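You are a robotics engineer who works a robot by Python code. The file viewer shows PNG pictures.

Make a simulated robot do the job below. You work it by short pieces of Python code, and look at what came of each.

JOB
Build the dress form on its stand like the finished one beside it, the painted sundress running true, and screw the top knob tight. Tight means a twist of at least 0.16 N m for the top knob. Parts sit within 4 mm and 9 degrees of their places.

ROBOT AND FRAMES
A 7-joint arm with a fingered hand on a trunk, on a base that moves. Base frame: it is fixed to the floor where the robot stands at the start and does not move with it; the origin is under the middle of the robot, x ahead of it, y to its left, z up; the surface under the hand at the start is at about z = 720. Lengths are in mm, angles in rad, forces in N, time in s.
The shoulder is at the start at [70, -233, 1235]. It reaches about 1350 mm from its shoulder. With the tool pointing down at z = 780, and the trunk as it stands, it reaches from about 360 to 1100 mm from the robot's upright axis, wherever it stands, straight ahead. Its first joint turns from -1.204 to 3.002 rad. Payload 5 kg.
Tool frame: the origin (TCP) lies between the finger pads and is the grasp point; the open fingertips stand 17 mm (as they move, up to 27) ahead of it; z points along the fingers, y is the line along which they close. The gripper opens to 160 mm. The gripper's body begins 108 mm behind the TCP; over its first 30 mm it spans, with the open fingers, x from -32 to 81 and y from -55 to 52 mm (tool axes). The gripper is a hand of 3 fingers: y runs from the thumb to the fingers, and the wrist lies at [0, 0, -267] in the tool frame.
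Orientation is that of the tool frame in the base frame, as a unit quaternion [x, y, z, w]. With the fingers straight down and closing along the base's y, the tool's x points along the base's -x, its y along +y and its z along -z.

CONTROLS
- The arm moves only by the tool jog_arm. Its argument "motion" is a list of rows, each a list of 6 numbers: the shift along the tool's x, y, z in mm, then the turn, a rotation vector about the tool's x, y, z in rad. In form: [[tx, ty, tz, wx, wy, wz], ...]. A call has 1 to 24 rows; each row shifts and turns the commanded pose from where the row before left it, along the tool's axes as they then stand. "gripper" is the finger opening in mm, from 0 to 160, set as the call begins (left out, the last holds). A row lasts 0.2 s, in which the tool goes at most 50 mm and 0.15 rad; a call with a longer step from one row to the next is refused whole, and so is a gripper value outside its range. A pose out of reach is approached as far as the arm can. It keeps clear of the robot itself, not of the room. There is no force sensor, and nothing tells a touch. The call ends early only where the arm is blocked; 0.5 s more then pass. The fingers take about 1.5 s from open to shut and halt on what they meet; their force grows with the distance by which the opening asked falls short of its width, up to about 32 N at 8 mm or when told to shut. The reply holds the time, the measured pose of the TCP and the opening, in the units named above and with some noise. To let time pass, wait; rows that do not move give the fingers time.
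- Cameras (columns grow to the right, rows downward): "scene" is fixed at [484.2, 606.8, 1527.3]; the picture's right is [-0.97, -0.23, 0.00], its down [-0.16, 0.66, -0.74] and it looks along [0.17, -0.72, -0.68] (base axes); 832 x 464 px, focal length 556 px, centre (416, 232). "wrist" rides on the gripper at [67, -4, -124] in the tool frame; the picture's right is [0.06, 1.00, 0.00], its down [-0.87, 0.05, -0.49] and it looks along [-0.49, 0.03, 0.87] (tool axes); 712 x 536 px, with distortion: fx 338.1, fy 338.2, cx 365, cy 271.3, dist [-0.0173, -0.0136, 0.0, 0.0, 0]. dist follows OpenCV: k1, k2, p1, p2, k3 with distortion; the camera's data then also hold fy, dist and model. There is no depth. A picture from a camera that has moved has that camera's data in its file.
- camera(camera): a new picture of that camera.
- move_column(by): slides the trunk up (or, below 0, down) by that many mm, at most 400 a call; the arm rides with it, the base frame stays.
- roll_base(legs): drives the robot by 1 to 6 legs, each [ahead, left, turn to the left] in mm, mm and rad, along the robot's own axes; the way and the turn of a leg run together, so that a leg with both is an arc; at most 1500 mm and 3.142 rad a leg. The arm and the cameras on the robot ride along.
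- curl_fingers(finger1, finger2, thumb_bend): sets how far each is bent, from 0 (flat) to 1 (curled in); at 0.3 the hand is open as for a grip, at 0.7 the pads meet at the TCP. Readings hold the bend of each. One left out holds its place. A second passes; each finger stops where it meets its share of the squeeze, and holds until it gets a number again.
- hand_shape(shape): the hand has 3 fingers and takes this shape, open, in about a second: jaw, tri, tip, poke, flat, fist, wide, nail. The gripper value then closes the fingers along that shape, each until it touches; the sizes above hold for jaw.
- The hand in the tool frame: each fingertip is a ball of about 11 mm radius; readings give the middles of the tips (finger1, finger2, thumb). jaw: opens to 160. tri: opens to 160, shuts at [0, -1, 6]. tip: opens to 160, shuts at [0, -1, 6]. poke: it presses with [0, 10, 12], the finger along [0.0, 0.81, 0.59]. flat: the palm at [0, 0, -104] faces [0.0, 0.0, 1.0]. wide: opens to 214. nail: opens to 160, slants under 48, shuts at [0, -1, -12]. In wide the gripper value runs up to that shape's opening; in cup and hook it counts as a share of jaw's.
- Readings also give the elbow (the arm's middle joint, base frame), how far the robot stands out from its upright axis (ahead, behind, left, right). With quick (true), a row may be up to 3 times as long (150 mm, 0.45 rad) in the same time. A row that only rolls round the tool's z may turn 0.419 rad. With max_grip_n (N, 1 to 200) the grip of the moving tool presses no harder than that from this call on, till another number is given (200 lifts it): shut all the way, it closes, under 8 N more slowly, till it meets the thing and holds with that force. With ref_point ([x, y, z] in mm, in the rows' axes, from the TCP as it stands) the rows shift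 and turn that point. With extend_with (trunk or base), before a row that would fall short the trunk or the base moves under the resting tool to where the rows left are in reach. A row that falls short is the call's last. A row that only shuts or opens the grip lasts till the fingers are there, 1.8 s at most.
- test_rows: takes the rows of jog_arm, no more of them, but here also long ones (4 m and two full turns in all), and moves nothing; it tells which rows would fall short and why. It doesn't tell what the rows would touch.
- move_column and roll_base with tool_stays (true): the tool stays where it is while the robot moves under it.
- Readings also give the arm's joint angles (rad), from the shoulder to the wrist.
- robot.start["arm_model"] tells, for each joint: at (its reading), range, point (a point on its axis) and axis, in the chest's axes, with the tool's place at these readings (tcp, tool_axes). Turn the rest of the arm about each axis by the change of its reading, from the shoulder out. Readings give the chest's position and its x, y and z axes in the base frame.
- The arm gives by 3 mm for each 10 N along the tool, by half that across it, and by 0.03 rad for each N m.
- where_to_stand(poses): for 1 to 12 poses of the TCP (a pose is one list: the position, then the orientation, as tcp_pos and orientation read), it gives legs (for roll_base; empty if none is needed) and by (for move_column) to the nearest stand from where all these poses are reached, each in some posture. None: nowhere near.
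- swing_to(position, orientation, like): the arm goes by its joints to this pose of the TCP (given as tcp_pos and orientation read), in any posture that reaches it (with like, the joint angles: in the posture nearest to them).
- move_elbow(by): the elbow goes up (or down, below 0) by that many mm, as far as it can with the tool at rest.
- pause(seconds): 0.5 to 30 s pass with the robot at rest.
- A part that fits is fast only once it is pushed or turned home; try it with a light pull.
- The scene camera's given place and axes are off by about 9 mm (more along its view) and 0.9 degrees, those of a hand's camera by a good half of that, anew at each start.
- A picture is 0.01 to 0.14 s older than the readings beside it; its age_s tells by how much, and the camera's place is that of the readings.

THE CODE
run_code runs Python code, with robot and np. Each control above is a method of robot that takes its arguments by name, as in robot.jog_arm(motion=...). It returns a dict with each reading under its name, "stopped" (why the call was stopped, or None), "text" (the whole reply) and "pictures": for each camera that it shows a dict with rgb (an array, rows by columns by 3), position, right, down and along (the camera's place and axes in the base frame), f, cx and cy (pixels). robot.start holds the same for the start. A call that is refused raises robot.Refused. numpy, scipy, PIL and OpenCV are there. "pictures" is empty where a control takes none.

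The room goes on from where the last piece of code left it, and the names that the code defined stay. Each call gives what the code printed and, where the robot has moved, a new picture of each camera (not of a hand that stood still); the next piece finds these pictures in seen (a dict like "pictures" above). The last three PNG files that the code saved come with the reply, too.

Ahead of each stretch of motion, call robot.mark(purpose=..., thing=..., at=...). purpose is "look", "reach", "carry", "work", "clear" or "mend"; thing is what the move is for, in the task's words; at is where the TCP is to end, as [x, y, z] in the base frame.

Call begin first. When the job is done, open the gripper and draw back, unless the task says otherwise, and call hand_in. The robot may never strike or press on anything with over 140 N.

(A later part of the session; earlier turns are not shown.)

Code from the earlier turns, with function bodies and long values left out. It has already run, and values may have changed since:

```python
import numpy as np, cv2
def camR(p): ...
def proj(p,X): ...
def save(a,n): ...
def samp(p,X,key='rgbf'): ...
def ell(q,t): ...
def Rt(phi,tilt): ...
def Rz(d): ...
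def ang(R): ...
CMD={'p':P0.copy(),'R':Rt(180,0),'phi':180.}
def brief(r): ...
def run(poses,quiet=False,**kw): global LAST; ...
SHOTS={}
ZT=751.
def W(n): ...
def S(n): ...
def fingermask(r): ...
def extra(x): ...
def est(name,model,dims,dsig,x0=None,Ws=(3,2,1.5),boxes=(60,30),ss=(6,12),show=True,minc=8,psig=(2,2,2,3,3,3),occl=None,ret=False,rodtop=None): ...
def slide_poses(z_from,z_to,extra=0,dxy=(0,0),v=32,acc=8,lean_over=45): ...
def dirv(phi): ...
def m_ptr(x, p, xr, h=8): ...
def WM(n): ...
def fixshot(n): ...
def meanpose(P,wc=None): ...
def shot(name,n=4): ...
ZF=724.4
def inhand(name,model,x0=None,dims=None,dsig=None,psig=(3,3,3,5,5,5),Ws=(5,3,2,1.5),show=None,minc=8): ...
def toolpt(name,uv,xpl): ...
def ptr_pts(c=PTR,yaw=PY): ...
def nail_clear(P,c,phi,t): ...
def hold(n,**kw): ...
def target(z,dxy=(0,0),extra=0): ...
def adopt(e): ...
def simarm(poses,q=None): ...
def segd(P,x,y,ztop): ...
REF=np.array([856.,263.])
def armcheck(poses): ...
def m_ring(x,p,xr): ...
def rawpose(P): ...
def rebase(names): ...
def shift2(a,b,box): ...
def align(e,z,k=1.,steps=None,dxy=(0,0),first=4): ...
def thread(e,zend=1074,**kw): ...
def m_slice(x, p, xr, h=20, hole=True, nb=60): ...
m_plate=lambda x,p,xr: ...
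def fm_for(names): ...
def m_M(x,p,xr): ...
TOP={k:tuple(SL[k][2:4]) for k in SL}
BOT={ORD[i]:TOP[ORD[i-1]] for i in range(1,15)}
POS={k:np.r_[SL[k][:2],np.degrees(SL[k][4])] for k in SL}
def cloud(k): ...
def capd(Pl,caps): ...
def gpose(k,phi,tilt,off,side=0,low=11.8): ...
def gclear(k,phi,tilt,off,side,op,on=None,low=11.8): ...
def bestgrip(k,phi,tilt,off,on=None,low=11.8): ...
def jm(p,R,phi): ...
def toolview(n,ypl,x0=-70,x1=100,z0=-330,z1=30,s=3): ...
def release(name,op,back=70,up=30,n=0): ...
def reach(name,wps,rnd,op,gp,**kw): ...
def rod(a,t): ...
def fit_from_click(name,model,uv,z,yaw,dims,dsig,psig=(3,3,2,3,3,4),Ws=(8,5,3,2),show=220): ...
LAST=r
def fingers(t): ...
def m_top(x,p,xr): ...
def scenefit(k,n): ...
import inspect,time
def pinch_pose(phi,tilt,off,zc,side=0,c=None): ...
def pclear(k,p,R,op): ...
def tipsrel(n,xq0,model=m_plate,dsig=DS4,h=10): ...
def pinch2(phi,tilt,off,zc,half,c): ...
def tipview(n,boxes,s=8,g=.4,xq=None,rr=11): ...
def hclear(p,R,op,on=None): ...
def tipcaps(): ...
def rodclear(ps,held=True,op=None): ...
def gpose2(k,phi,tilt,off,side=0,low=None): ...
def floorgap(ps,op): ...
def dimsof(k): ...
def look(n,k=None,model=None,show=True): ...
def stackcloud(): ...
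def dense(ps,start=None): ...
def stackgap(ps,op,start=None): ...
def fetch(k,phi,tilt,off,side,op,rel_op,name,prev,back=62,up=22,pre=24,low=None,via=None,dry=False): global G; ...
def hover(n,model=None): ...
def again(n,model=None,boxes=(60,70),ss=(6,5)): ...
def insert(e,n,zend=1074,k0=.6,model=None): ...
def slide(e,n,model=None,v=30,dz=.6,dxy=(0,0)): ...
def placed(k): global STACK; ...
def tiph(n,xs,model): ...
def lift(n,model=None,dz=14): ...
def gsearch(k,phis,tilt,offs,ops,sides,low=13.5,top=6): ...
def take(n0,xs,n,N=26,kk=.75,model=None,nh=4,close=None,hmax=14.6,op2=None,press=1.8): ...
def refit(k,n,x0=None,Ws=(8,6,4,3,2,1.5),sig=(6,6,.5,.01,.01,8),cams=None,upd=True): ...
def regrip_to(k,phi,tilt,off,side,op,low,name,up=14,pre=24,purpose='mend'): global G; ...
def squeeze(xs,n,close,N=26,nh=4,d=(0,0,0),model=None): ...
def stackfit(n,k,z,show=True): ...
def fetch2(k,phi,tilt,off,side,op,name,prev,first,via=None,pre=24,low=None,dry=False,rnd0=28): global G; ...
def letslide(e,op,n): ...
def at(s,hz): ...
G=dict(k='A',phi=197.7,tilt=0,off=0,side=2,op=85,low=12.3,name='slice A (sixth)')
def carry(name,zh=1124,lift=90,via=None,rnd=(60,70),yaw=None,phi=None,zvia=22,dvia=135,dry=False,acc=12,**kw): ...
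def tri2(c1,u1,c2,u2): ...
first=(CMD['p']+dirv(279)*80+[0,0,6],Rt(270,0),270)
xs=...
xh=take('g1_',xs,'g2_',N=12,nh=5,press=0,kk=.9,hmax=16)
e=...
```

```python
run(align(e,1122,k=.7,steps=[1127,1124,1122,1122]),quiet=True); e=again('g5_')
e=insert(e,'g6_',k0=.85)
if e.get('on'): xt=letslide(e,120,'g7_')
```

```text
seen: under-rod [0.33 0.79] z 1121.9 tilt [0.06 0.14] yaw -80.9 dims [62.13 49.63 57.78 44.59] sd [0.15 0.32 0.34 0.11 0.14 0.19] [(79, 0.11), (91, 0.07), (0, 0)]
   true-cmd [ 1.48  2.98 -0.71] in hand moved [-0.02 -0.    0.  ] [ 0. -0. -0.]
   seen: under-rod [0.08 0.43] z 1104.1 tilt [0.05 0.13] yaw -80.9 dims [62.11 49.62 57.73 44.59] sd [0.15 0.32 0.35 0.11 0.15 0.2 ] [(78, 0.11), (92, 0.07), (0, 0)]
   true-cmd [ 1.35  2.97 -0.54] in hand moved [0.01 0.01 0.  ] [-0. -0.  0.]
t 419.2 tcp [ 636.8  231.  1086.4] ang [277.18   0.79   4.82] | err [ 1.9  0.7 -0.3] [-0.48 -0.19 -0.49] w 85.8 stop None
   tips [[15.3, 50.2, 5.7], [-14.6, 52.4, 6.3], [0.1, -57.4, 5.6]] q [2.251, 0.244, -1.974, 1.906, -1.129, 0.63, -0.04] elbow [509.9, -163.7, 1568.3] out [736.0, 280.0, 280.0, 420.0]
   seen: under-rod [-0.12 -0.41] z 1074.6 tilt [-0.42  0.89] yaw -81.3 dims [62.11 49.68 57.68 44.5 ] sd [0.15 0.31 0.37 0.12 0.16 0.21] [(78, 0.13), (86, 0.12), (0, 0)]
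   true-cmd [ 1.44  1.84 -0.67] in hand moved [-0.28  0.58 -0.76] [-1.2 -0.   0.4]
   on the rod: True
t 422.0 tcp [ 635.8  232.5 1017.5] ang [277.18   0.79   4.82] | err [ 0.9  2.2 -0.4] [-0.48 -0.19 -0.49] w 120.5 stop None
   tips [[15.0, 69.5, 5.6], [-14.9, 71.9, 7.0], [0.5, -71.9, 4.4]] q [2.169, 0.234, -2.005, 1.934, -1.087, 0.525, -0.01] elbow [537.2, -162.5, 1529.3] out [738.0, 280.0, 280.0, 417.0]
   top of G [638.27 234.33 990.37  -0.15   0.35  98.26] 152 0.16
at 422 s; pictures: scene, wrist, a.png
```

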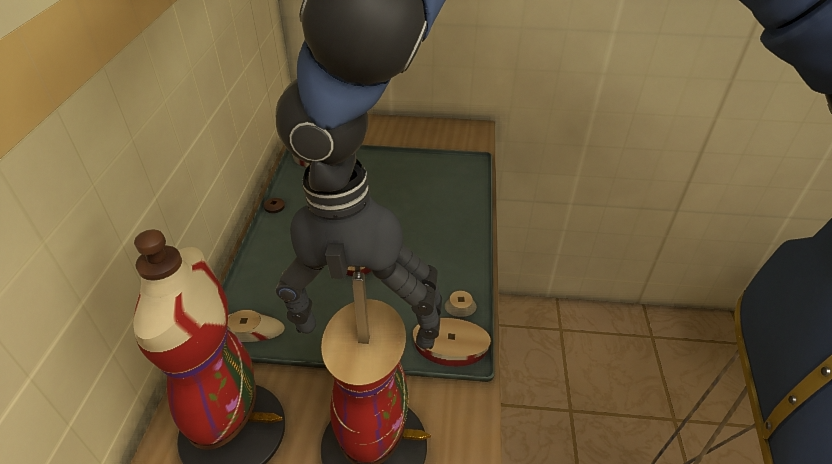

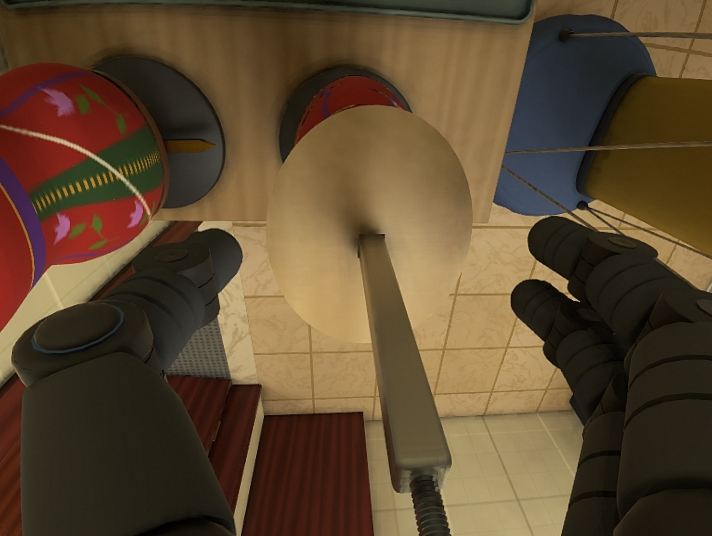

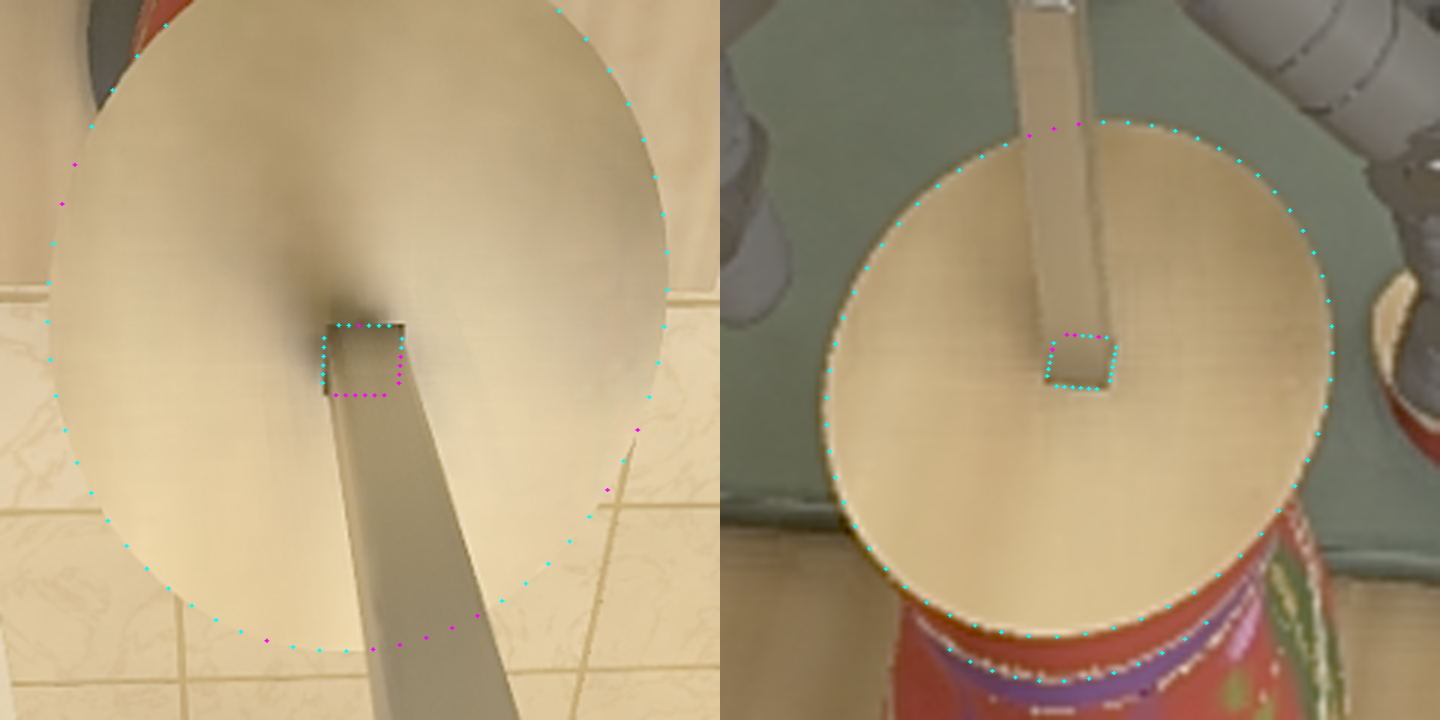

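```python
placed('G'); STACK=990.4
print(list(SHOTS.keys()))
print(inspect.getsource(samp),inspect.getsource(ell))
def side_views(k,c,yaw,z0,z1,ab0,ab1,names,n=720,m=48):
    t=np.linspace(0,2*np.pi,n,endpoint=False); res=[]
    for nm in names:
        for ci,cam in enumerate((W(nm),S(nm))):
            if ci==1 and nm!=names[0]: continue
            fm=fingermask(SHOTS[nm][0]['r']); img=np.zeros((m,n,3)); q=np.zeros((m,n))
            for j,f in enumerate(np.linspace(1.06,-.06,m)):
                a=ab0[0]+(ab1[0]-ab0[0])*f; b=ab0[1]+(ab1[1]-ab0[1])*f; Rk=Rz(yaw)
                X=np.c_[a*np.cos(t),b*np.sin(t),np.zeros(n)]@Rk.T+np.r_[c,z0+(z1-z0)*f]
                T=np.c_[-a*np.sin(t),b*np.cos(t),np.zeros(n)]@Rk.T; U=np.c_[(ab1[0]-ab0[0])*np.cos(t),(ab1[1]-ab0[1])*np.sin(t),np.full(n,z1-z0)]@Rk.T
                N=np.cross(T,U); N/=np.linalg.norm(N,axis=1)[:,None]; v=cam['position']-X; d=np.linalg.norm(v,axis=1); v/=d[:,None]
                cc=(X-cam['position'])@camR(cam); uv=proj(cam,X); H_,W_=cam['rgb'].shape[:2]
                okk=(cc[:,2]>0)&(np.hypot(cc[:,0],cc[:,1])/np.abs(cc[:,2])<1.4)&(uv[:,0]>2)&(uv[:,0]<W_-3)&(uv[:,1]>2)&(uv[:,1]<H_-3)&((N*v).sum(1)>.15)
                if ci==0: okk&=fm(cam,X)
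                img[j]=samp(cam,X)*okk[:,None]; q[j]=okk*(N*v).sum(1)*(338 if ci==0 else 556)/d
            res.append((nm+('s' if ci else ''),img,q))
    return res
def showbest(res,name,top=7,g=.55):
    rows=[]; lab=[]
    for half in (slice(90,270),slice(450,630)):
        for nm,img,q in sorted(res,key=lambda r:-r[2][:,half].mean())[:top]:
            a=(255*(np.clip(img,0,255)/255)**g).astype(np.uint8); a=cv2.resize(a,None,fx=2,fy=1.6,interpolation=cv2.INTER_CUBIC); cv2.putText(a,nm,(4,16),0,.55,(0,255,255),1); rows.append(a)
    save(np.vstack(rows),name)
names=[n for n in SHOTS if 'r' in SHOTS[n][0] and 'fingertips' in SHOTS[n][0]['r'] and 'mp' in SHOTS[n][0]]; print(len(names))
RJ=side_views('J',POS['J'][:2],POS['J'][2],ZF,ZT,BOT['J'],TOP['J'],names); showbest(RJ,'a.png',6)
RM=side_views('M',POS['M'][:2],POS['M'][2],ZF,ZT,BOT['M'],TOP['M'],names); showbest(RM,'b.png',6)
```

```text
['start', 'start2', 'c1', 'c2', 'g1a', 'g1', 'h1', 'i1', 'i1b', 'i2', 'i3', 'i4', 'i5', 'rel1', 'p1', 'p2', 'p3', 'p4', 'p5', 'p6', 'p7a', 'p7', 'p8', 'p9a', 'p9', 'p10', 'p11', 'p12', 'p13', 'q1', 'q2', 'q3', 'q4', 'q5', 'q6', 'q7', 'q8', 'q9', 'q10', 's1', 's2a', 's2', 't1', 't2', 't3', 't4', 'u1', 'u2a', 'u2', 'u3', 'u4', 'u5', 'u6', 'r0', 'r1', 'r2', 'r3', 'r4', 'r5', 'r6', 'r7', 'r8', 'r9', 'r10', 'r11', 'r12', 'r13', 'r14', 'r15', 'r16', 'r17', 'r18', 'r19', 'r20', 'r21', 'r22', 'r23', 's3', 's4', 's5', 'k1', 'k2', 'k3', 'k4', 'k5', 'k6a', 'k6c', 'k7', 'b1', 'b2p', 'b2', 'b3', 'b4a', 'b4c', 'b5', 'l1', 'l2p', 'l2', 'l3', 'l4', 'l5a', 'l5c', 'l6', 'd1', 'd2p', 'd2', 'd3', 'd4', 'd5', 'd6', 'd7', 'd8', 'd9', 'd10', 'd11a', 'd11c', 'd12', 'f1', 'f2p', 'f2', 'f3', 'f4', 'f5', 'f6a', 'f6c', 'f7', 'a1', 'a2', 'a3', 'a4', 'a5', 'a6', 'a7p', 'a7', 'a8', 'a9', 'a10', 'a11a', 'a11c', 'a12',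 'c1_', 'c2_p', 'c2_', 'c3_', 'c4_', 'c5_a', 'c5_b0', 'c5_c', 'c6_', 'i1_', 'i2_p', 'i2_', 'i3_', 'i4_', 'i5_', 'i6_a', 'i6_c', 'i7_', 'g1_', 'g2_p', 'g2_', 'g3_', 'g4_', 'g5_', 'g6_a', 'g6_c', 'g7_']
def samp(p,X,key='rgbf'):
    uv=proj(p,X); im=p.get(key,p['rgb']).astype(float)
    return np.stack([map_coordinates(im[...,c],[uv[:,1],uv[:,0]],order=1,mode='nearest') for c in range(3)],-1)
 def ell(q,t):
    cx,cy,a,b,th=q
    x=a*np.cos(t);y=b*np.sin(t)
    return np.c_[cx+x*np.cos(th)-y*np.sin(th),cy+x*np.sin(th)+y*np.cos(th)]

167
at 422 s; pictures: a.png, b.png
```

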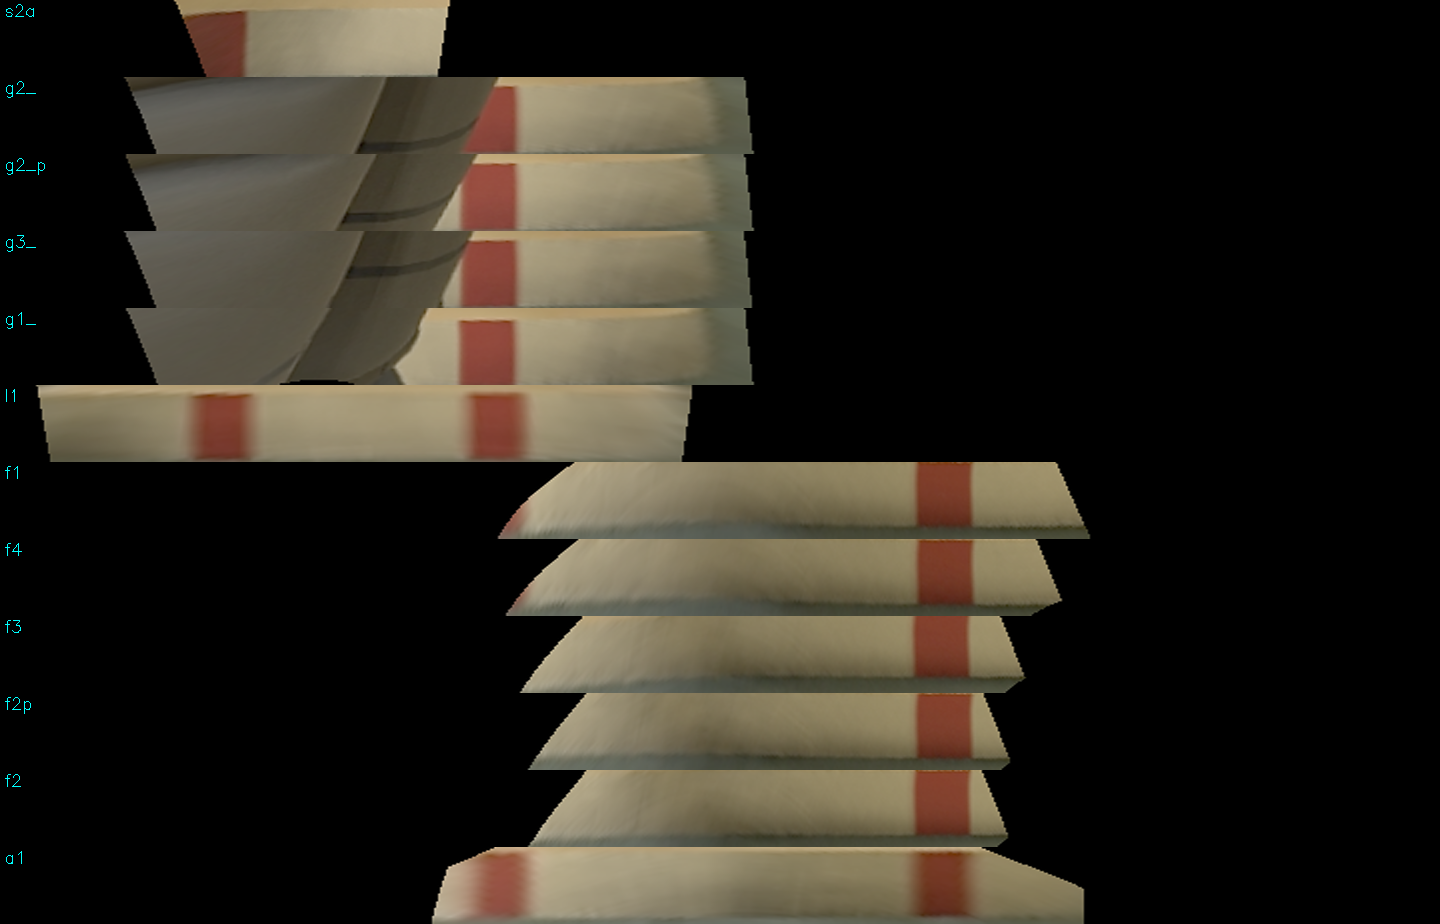

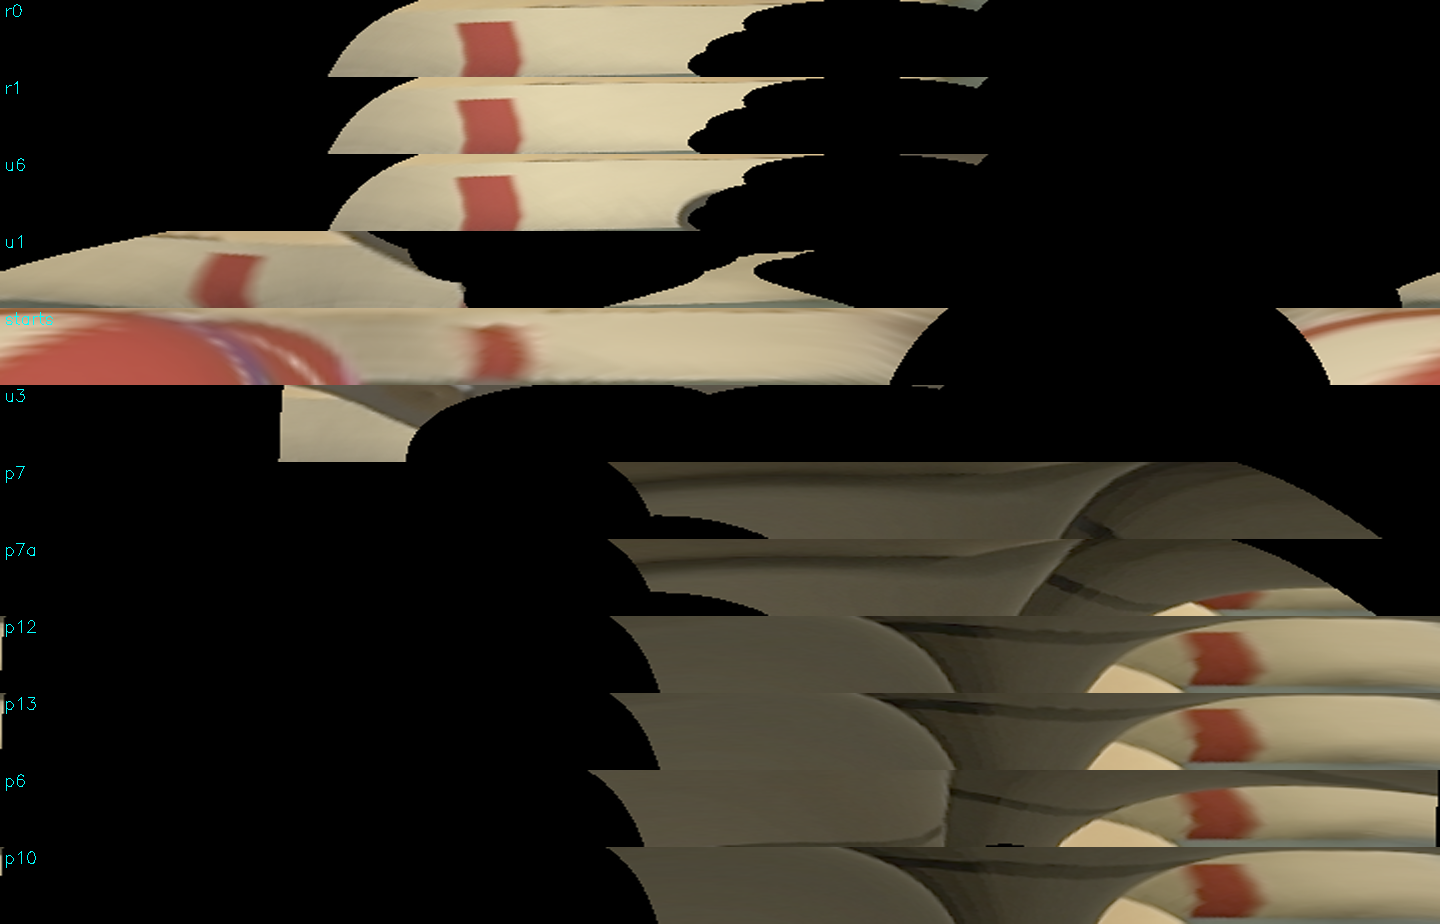

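```python
import inspect
shot('s0',2)
from PIL import Image
Image.fromarray(S('s0')['rgb'].astype(np.uint8)).resize((1664,928),Image.LANCZOS).save('a.png')
Image.fromarray(W('s0')['rgb'].astype(np.uint8)).save('b.png')
brief(LAST)
```

```text
t 422.0 tcp [ 635.8  232.5 1017.5] ang [277.18   0.79   4.82] | err [ 0.9  2.2 -0.4] [-0.48 -0.19 -0.49] w 120.5 stop None
   tips [[15.0, 69.5, 5.6], [-14.9, 71.9, 7.0], [0.5, -71.9, 4.4]] q [2.169, 0.234, -2.005, 1.934, -1.087, 0.525, -0.01] elbow [537.2, -162.5, 1529.3] out [738.0, 280.0, 280.0, 417.0]
at 422 s; pictures: a.png, b.png
```

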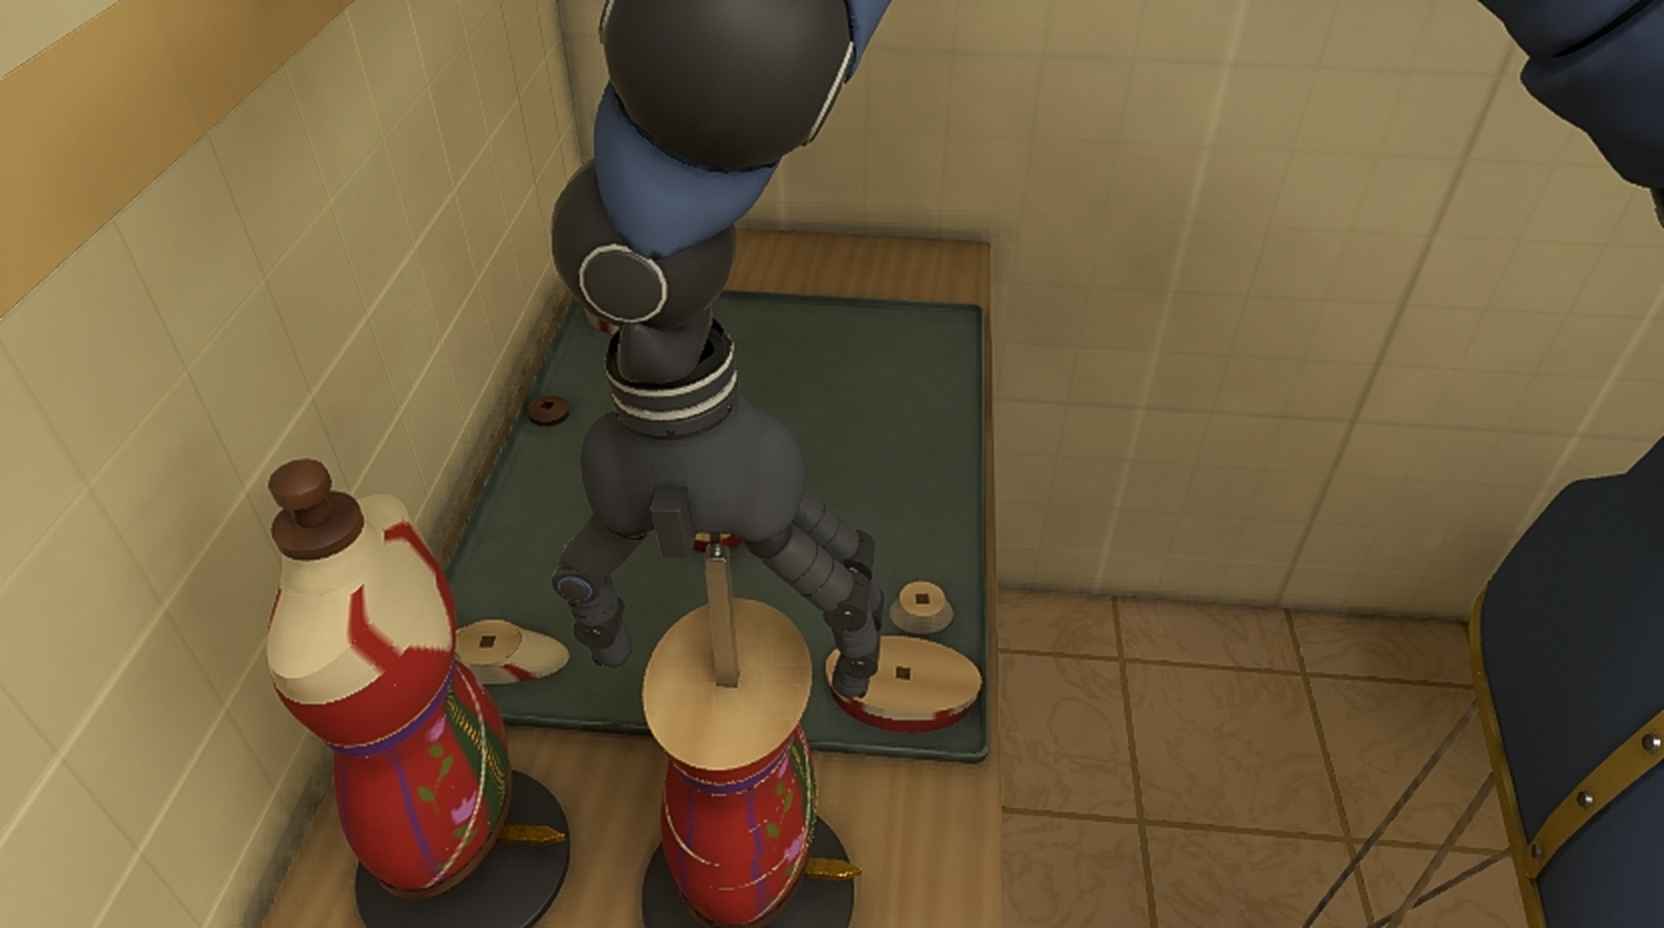

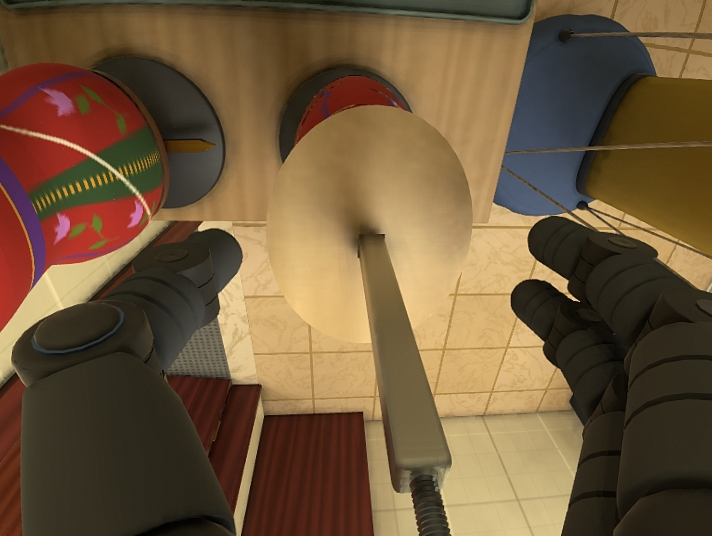

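```python
first=(CMD['p']+dirv(279)*85+[0,0,8],Rt(270,0),270)
r=fetch2('H',189.4,0,0,0,142,'slice H of the dress form','G',first,low=10,dry=True)
```

```text
grip gaps {'H': 6.1}
   wrist/forearm axis to rod [172. 258.] to finished form 228 joint margin 0.3 last q [ 1.86  0.7  -2.27  1.71 -1.04  0.15  0.8 ]
   rows 15 gaps to rod [[(57.9, 0.0), (6.1, 0.0)], [(47.9, 0.0), (6.1, 0.0)]] to tray things (11.3, 'H', 14) to stack 20
   every row is in reach
NOT RUN
at 422 s; pictures: scene, wrist
```

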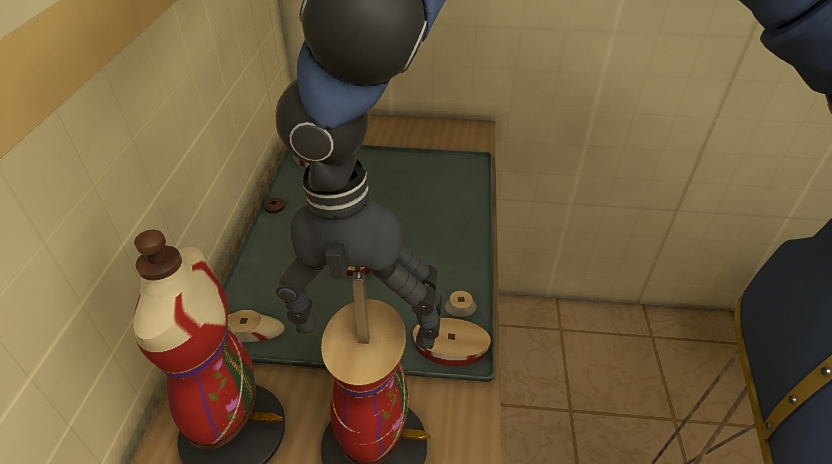

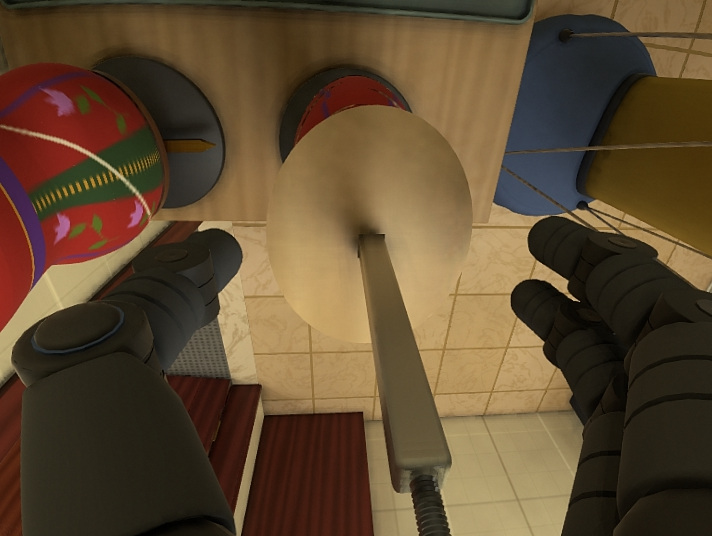

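```python
r=fetch2('H',189.4,0,0,0,142,'slice H of the dress form','G',first,low=10)
xs=look('H0')
```

```text
grip gaps {'H': 6.1}
   wrist/forearm axis to rod [172. 258.] to finished form 228 joint margin 0.3 last q [ 1.86  0.7  -2.27  1.71 -1.04  0.15  0.8 ]
   rows 15 gaps to rod [[(57.9, 0.0), (6.1, 0.0)], [(47.9, 0.0), (6.1, 0.0)]] to tray things (11.3, 'H', 14) to stack 20
   every row is in reach
t 425.5 tcp [ 785.  -153.8  767.5] ang [188.83  -0.13  -0.22] | err [-2.6 -1.5  2.9] [-0.24  0.1  -0.57] w 141.2 stop None
   tips [[15.1, 81.3, 6.4], [-15.1, 81.4, 6.2], [0.0, -82.5, 3.9]] q [1.834, 0.724, -2.203, 1.71, -1.1, 0.124, 0.803] elbow [502.6, -409.7, 1321.9] out [847.0, 280.0, 280.0, 689.0]
   seen [ 788.32 -151.45  743.49   -0.09    0.07   99.44   65.02   47.19   62.09   49.49] shift [ 0.69  0.82 -0.97] 90 0.08 pose-cmd [-1.13 -0.7   1.53]
at 425 s; pictures: scene, wrist, a.png
```

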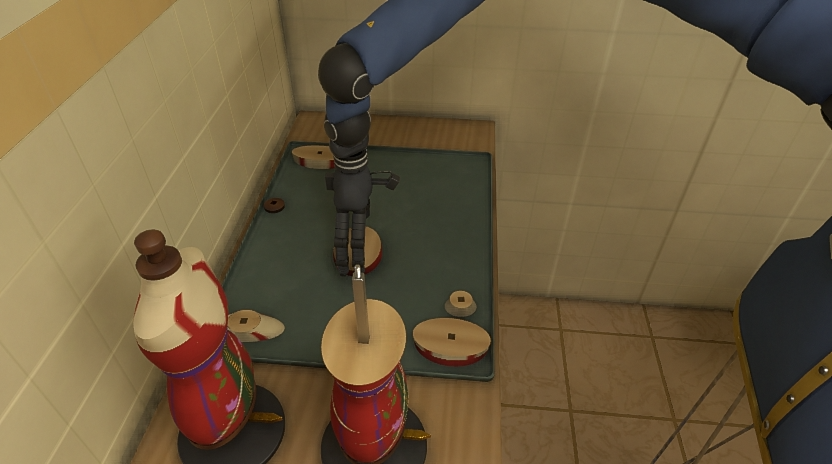

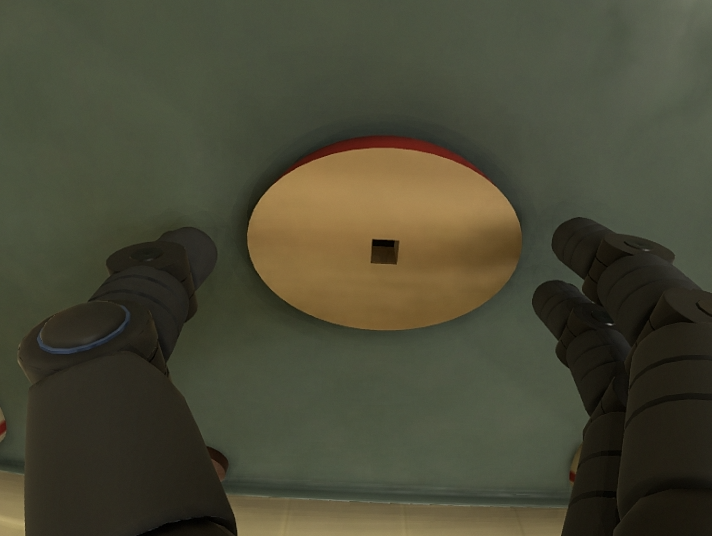

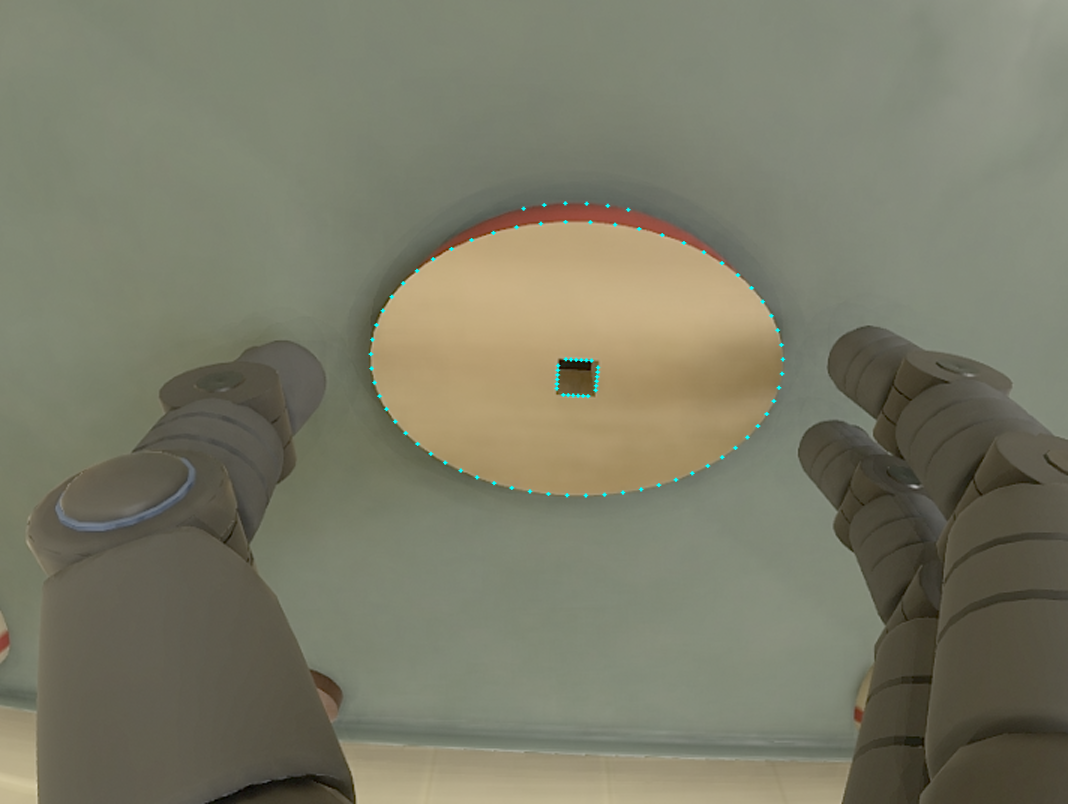

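```python
G['low']=10.5
xh=take('H0',xs,'H1',N=26,kk=.85,nh=4,press=1.0,hmax=13,close=100)
if xh is not None: held=lift('H2',dz=12)
```

```text
tips before closing [[80.0, 13.9, 10.7], [79.7, -16.1, 10.7], [-84.0, 0.7, 12.3]] 90 0.11
t 429.8 tcp [ 787.4 -152.3  740.7] ang [188.83   0.13   0.22] | err [-1.9 -1.4  2.9] [ 0.24 -0.1  -0.57] w 119.9 stop None
   tips [[15.6, 69.5, 5.8], [-15.1, 70.0, 7.3], [-0.5, -72.5, 4.3]] q [1.796, 0.714, -2.211, 1.686, -1.061, 0.11, 0.792] elbow [508.4, -407.8, 1309.0] out [850.0, 280.0, 280.0, 685.0]
   in hand [ 0.65  0.38 17.01] world tilt/yaw [-0.3 -0.1 99.8]  n 83 med 0.11
H1 [ 787.72 -151.22  742.85   -0.25   -0.15   99.83] 85 0.1 tcp rel [-0.54 -0.66 16.97] ang [89.11  0.01  0.52] tips [[69.2, 13.9, 11.8], [69.3, -16.8, 10.3], [-73.0, -0.0, 12.0]]
   wanted yaw 279.2 279.0
   in hand [ 0.59  0.25 17.15] world tilt/yaw [-0.7 -0.2 99.9] moved [-0.07 -0.14  0.14] [ 0.  -0.  -0.1] n 82 med 0.11
   held: True w 119.8 top z 754.7
at 431 s; pictures: scene, wrist, a.png
```

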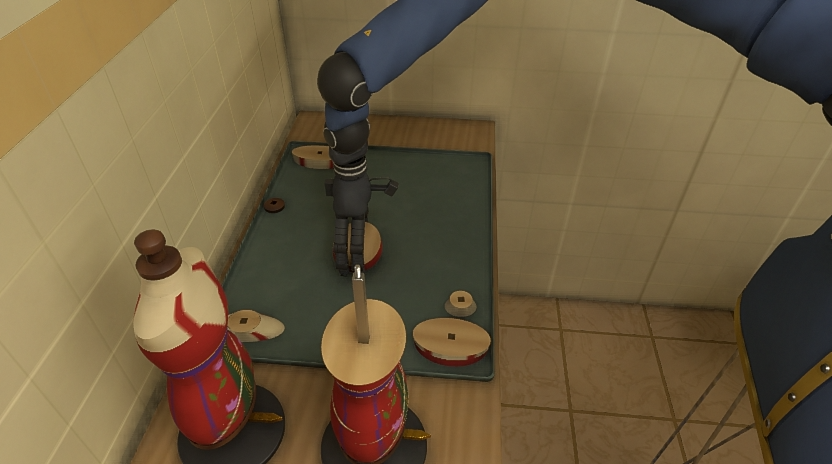

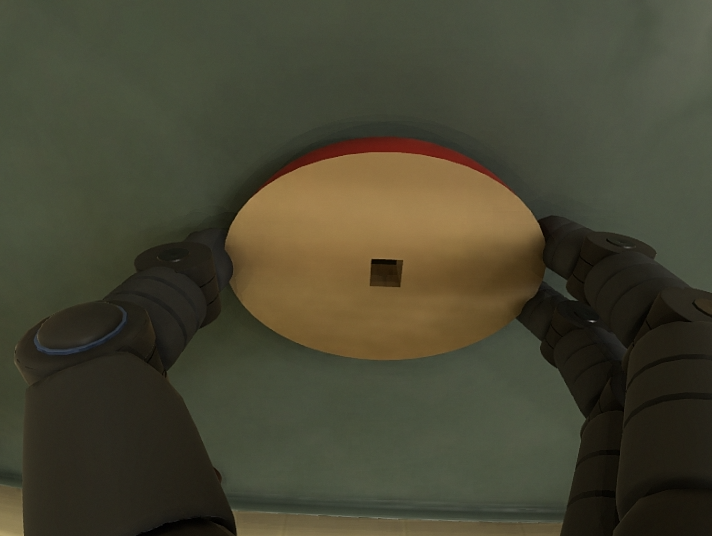

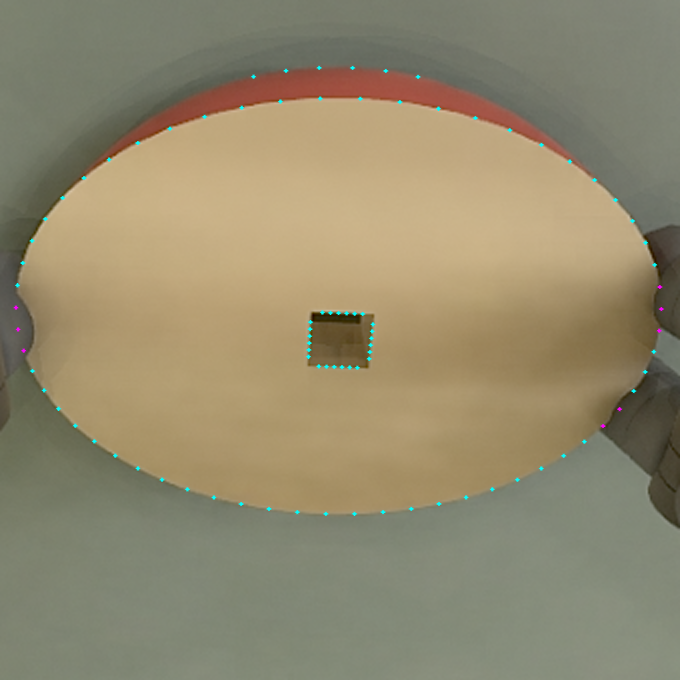

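```python
r=carry(G['name'],lift=40,zvia=18,acc=10,phi=369,dry=True)
hv,Rh=target(1124); print(hv,ang(Rh))
```

```text
wrist/forearm axis to rod [293. 333.] to finished form 295 joint margin 0.29 last q [ 2.39  0.22 -2.02  1.92 -1.07  0.67 -1.6 ]
24 every row is in reach
fingertips at the last pose, as now bent (base frame): [[664.0, 169.0, 1135.0], [634.0, 166.0, 1135.0], [630.0, 308.0, 1135.0]]
   gaps to rod (fingers, hand, part) [(31.1, 23.2), (56.1, 24.0), (10.0, 26.8)]
NOT RUN
[ 637.661  234.818 1141.148] (np.float64(8.255244448271824), np.float64(-0.0007640622079397003), np.float64(0.5347463948462868))
at 431 s; pictures: scene, wrist
```

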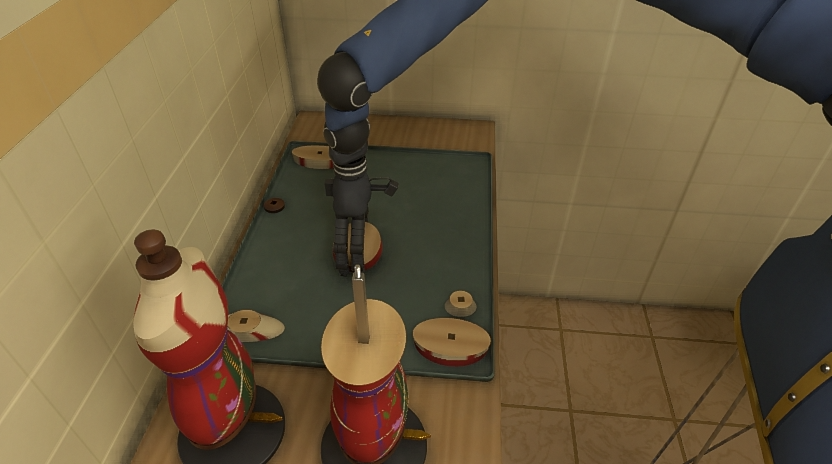

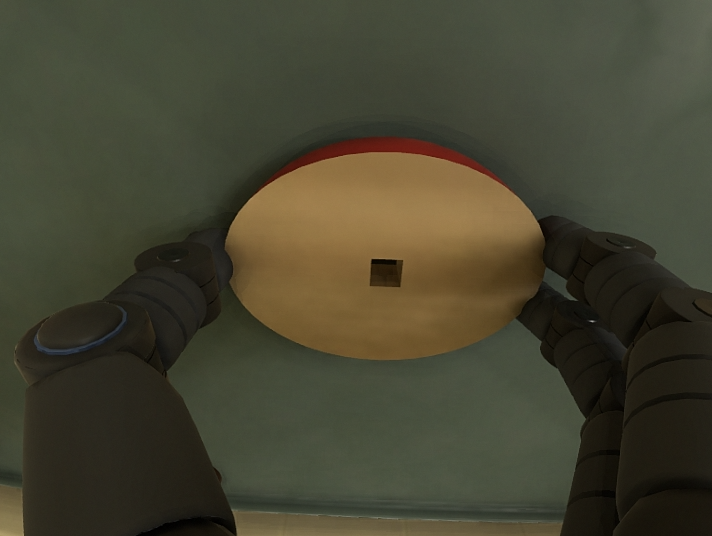

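```python
r=carry(G['name'],lift=40,zvia=18,acc=10,phi=369)
e=hover('H3')
```

```text
wrist/forearm axis to rod [293. 333.] to finished form 295 joint margin 0.29 last q [ 2.39  0.22 -2.02  1.92 -1.07  0.67 -1.6 ]
24 every row is in reach
fingertips at the last pose, as now bent (base frame): [[664.0, 169.0, 1135.0], [634.0, 166.0, 1135.0], [630.0, 308.0, 1135.0]]
   gaps to rod (fingers, hand, part) [(31.1, 23.2), (56.1, 24.0), (10.0, 26.8)]
t 437.9 tcp [ 640.4  236.9 1139.7] ang [7.8  0.28 0.67] | err [ 2.7  2.1 -1.4] [-0.17  0.25 -0.46] w 119.5 stop None
   tips [[15.6, 69.5, 5.8], [-15.2, 69.5, 6.7], [-0.5, -72.5, 4.3]] q [2.388, 0.209, -2.021, 1.909, -1.072, 0.667, -1.595] elbow [461.6, -146.4, 1626.8] out [729.0, 280.0, 280.0, 404.0]
   in hand [ 0.58  0.26 17.01] world tilt/yaw [ -0.3   0.2 -81. ] moved [-0.    0.01 -0.14] [ 0.   0.  -0.2] n 86 med 0.1
   seen: under-rod [1.6 2.1] z 1122.5 tilt [-0.27  0.05] yaw -81.0 dims [65.07 47.21 61.89 49.59] sd [0.15 0.33 0.35 0.13 0.17 0.17] [(86, 0.1), (84, 0.09), (0, 0)]
   true-cmd [ 1.67  2.19 -1.64] in hand moved [-0.02 -0.    0.06] [-0.   0.1 -0. ]
at 438 s; pictures: scene, wrist, a.png
```

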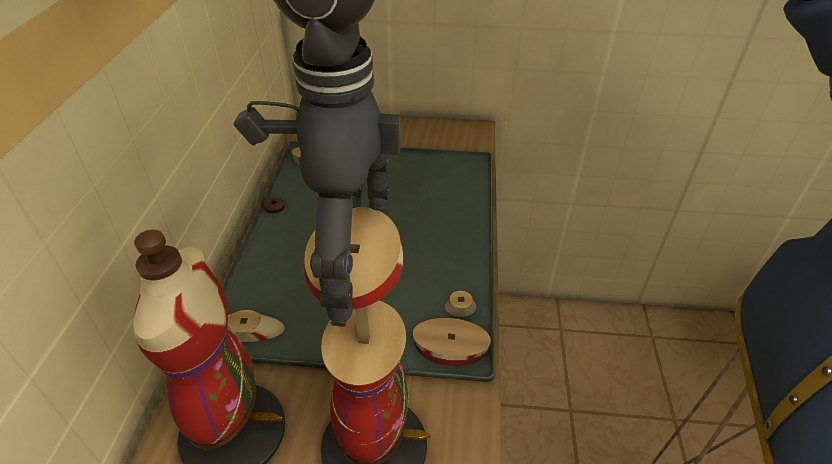

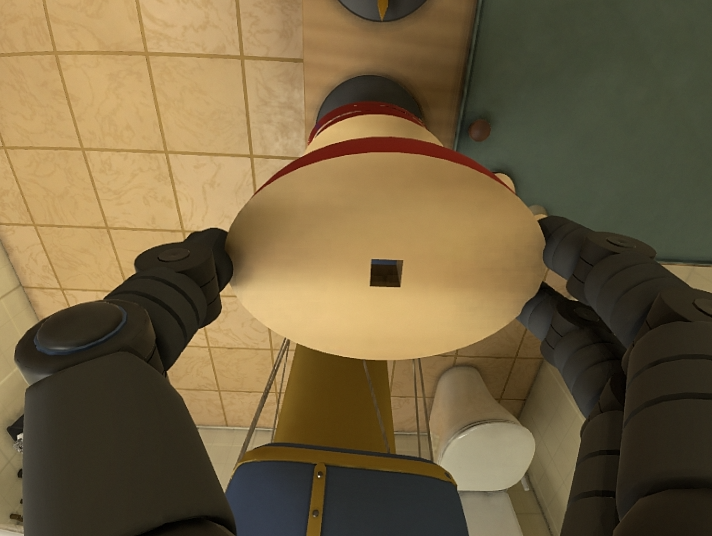

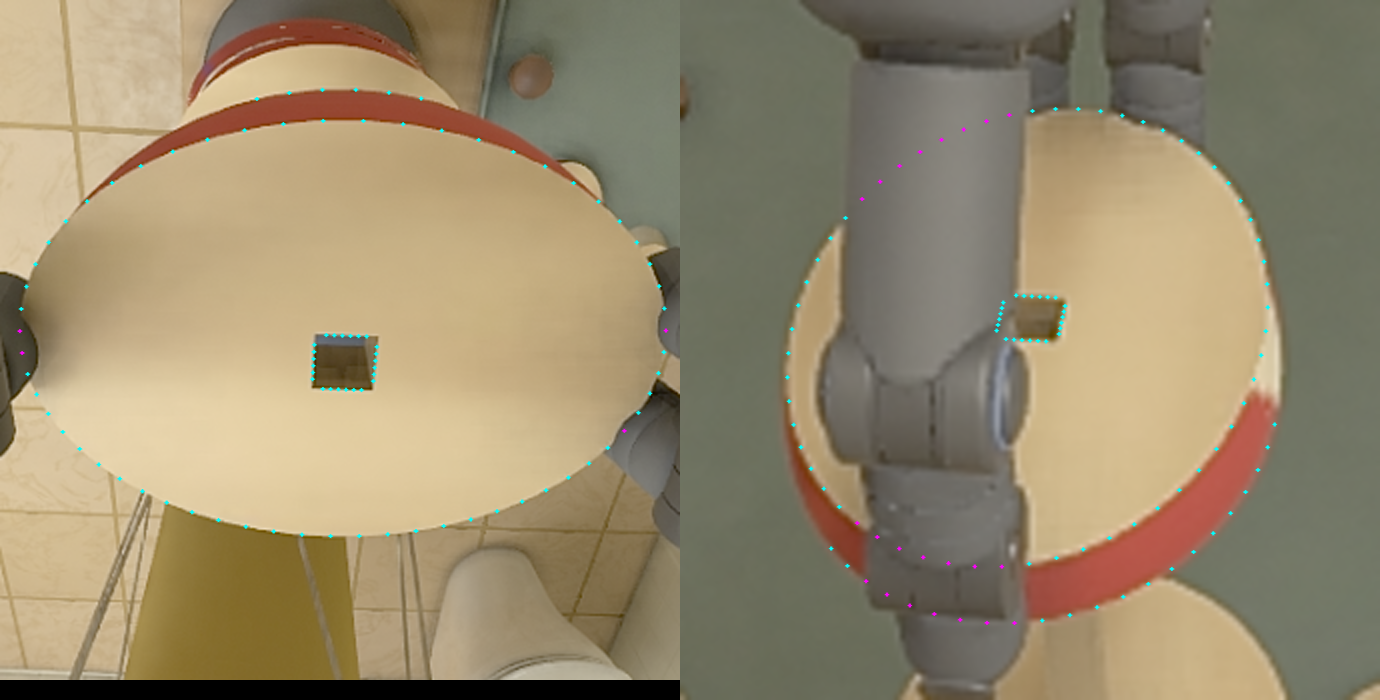

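```python
s=S('H3')
print(REF)
t=np.radians(np.arange(0,360,10))
def ring(c,z,a,b,yaw=99.2,t=t):
    return (np.c_[a*np.cos(t),b*np.sin(t),0*t]@Rz(yaw).T)+np.r_[c,z]
import cv2
im=s['rgb'].astype(np.uint8)
x0,y0,x1,y1=110,200,430,400; sc=5
big=cv2.resize(im[y0:y1,x0:x1],None,fx=sc,fy=sc,interpolation=cv2.INTER_CUBIC)
big=np.clip(big.astype(float)*1.5,0,255).astype(np.uint8)
for z,ab,col in ((990.4,BOT['H'],(0,255,255)),(1010.4,TOP['H'],(0,255,0)),(1030.4,TOP['E'],(0,0,255))):
    uv=proj(s,ring(REF,z,*ab))
    for j,(u,v) in enumerate(uv):
        if j<=16 or j>=33: cv2.circle(big,(int((u-x0+.5)*sc),int((v-y0+.5)*sc)),2 if j!=9 else 5,col,-1)
Image.fromarray(big).save('a.png')
```

```text
[856. 263.]
at 438 s; pictures: a.png
```

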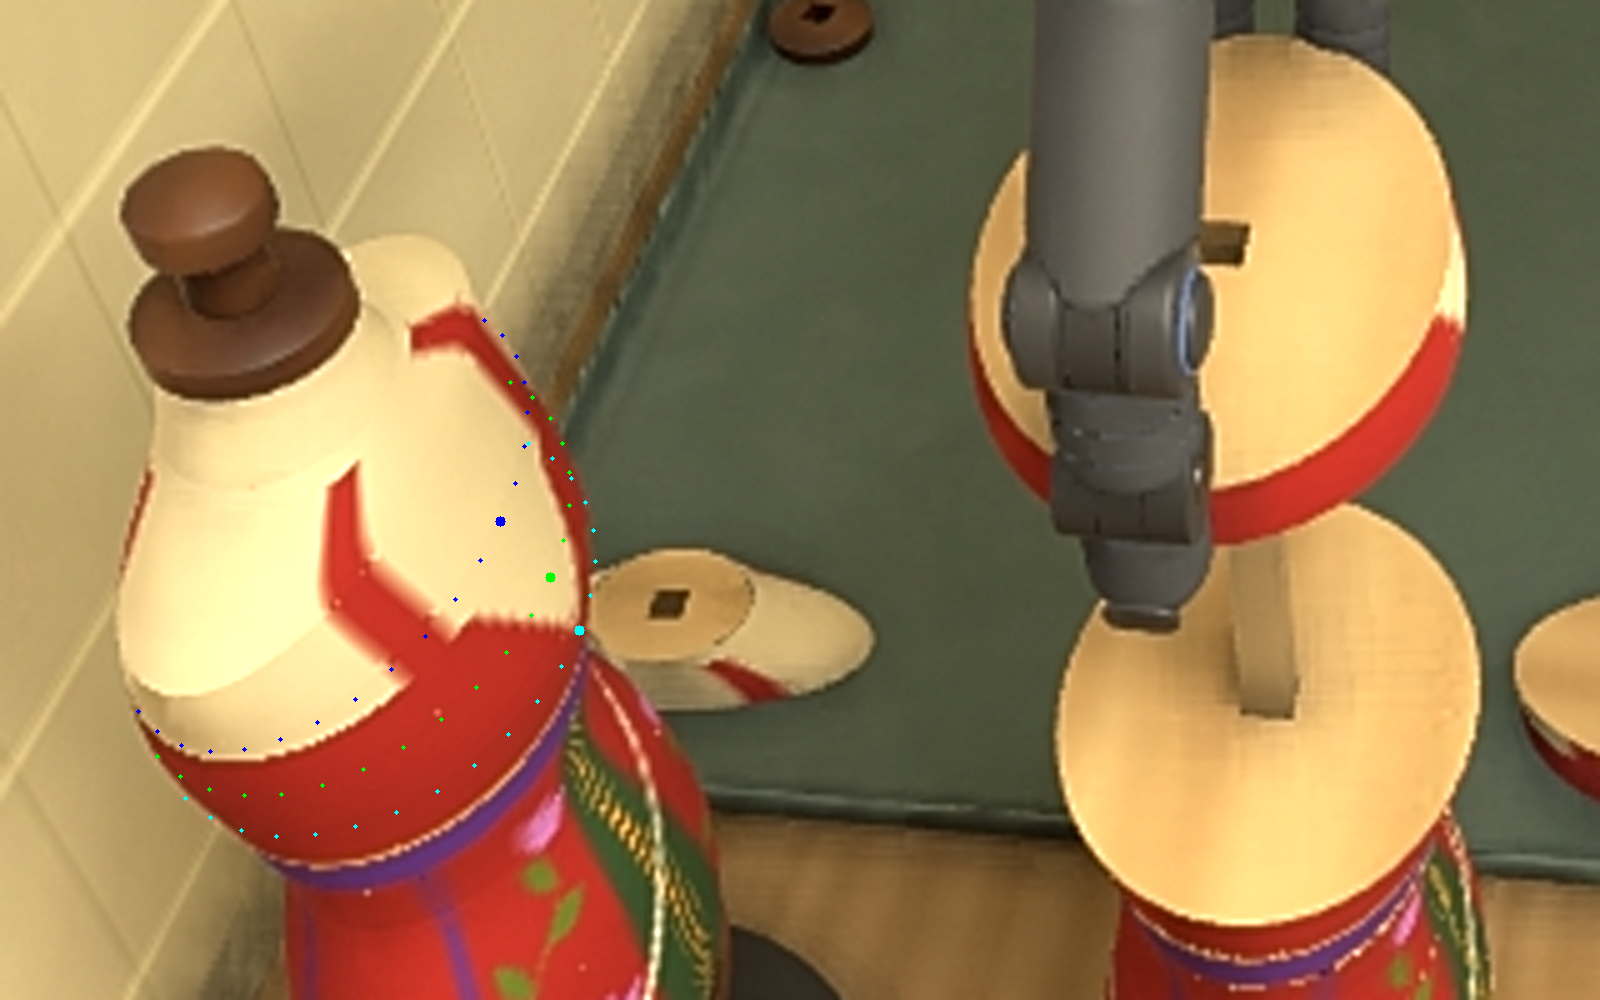

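```python
e=insert(e,'H4',zend=1074,k0=.6)
```

```text
seen: under-rod [1.24 0.55] z 1104.3 tilt [-0.21  0.06] yaw -81.0 dims [65.05 47.19 61.87 49.56] sd [0.14 0.33 0.36 0.13 0.17 0.17] [(84, 0.09), (81, 0.07), (0, 0)]
   true-cmd [ 2.22  1.94 -0.72] in hand moved [ 0.03  0.01 -0.04] [ 0. -0.  0.]
t 440.9 tcp [ 637.7  235.3 1092.5] ang [7.8  0.28 0.67] | err [1.8 2.  0.9] [-0.47  0.27 -0.61] w 119.4 stop None
   tips [[15.6, 69.5, 5.8], [-15.2, 69.5, 6.7], [-0.5, -72.5, 4.3]] q [2.337, 0.209, -2.042, 1.948, -1.037, 0.59, -1.56] elbow [486.0, -146.9, 1602.6] out [727.0, 280.0, 280.0, 406.0]
   seen: under-rod [-0.16 -0.18] z 1075.1 tilt [-0.1   0.08] yaw -80.9 dims [65.08 47.21 61.82 49.58] sd [0.14 0.32 0.38 0.14 0.18 0.18] [(82, 0.12), (77, 0.13), (0, 0)]
   true-cmd [1.7  1.29 0.5 ] in hand moved [-0.05 -0.15  0.02] [ 0.1 -0.  -0.1]
   on the rod: True
at 441 s; pictures: scene, wrist, a.png
```

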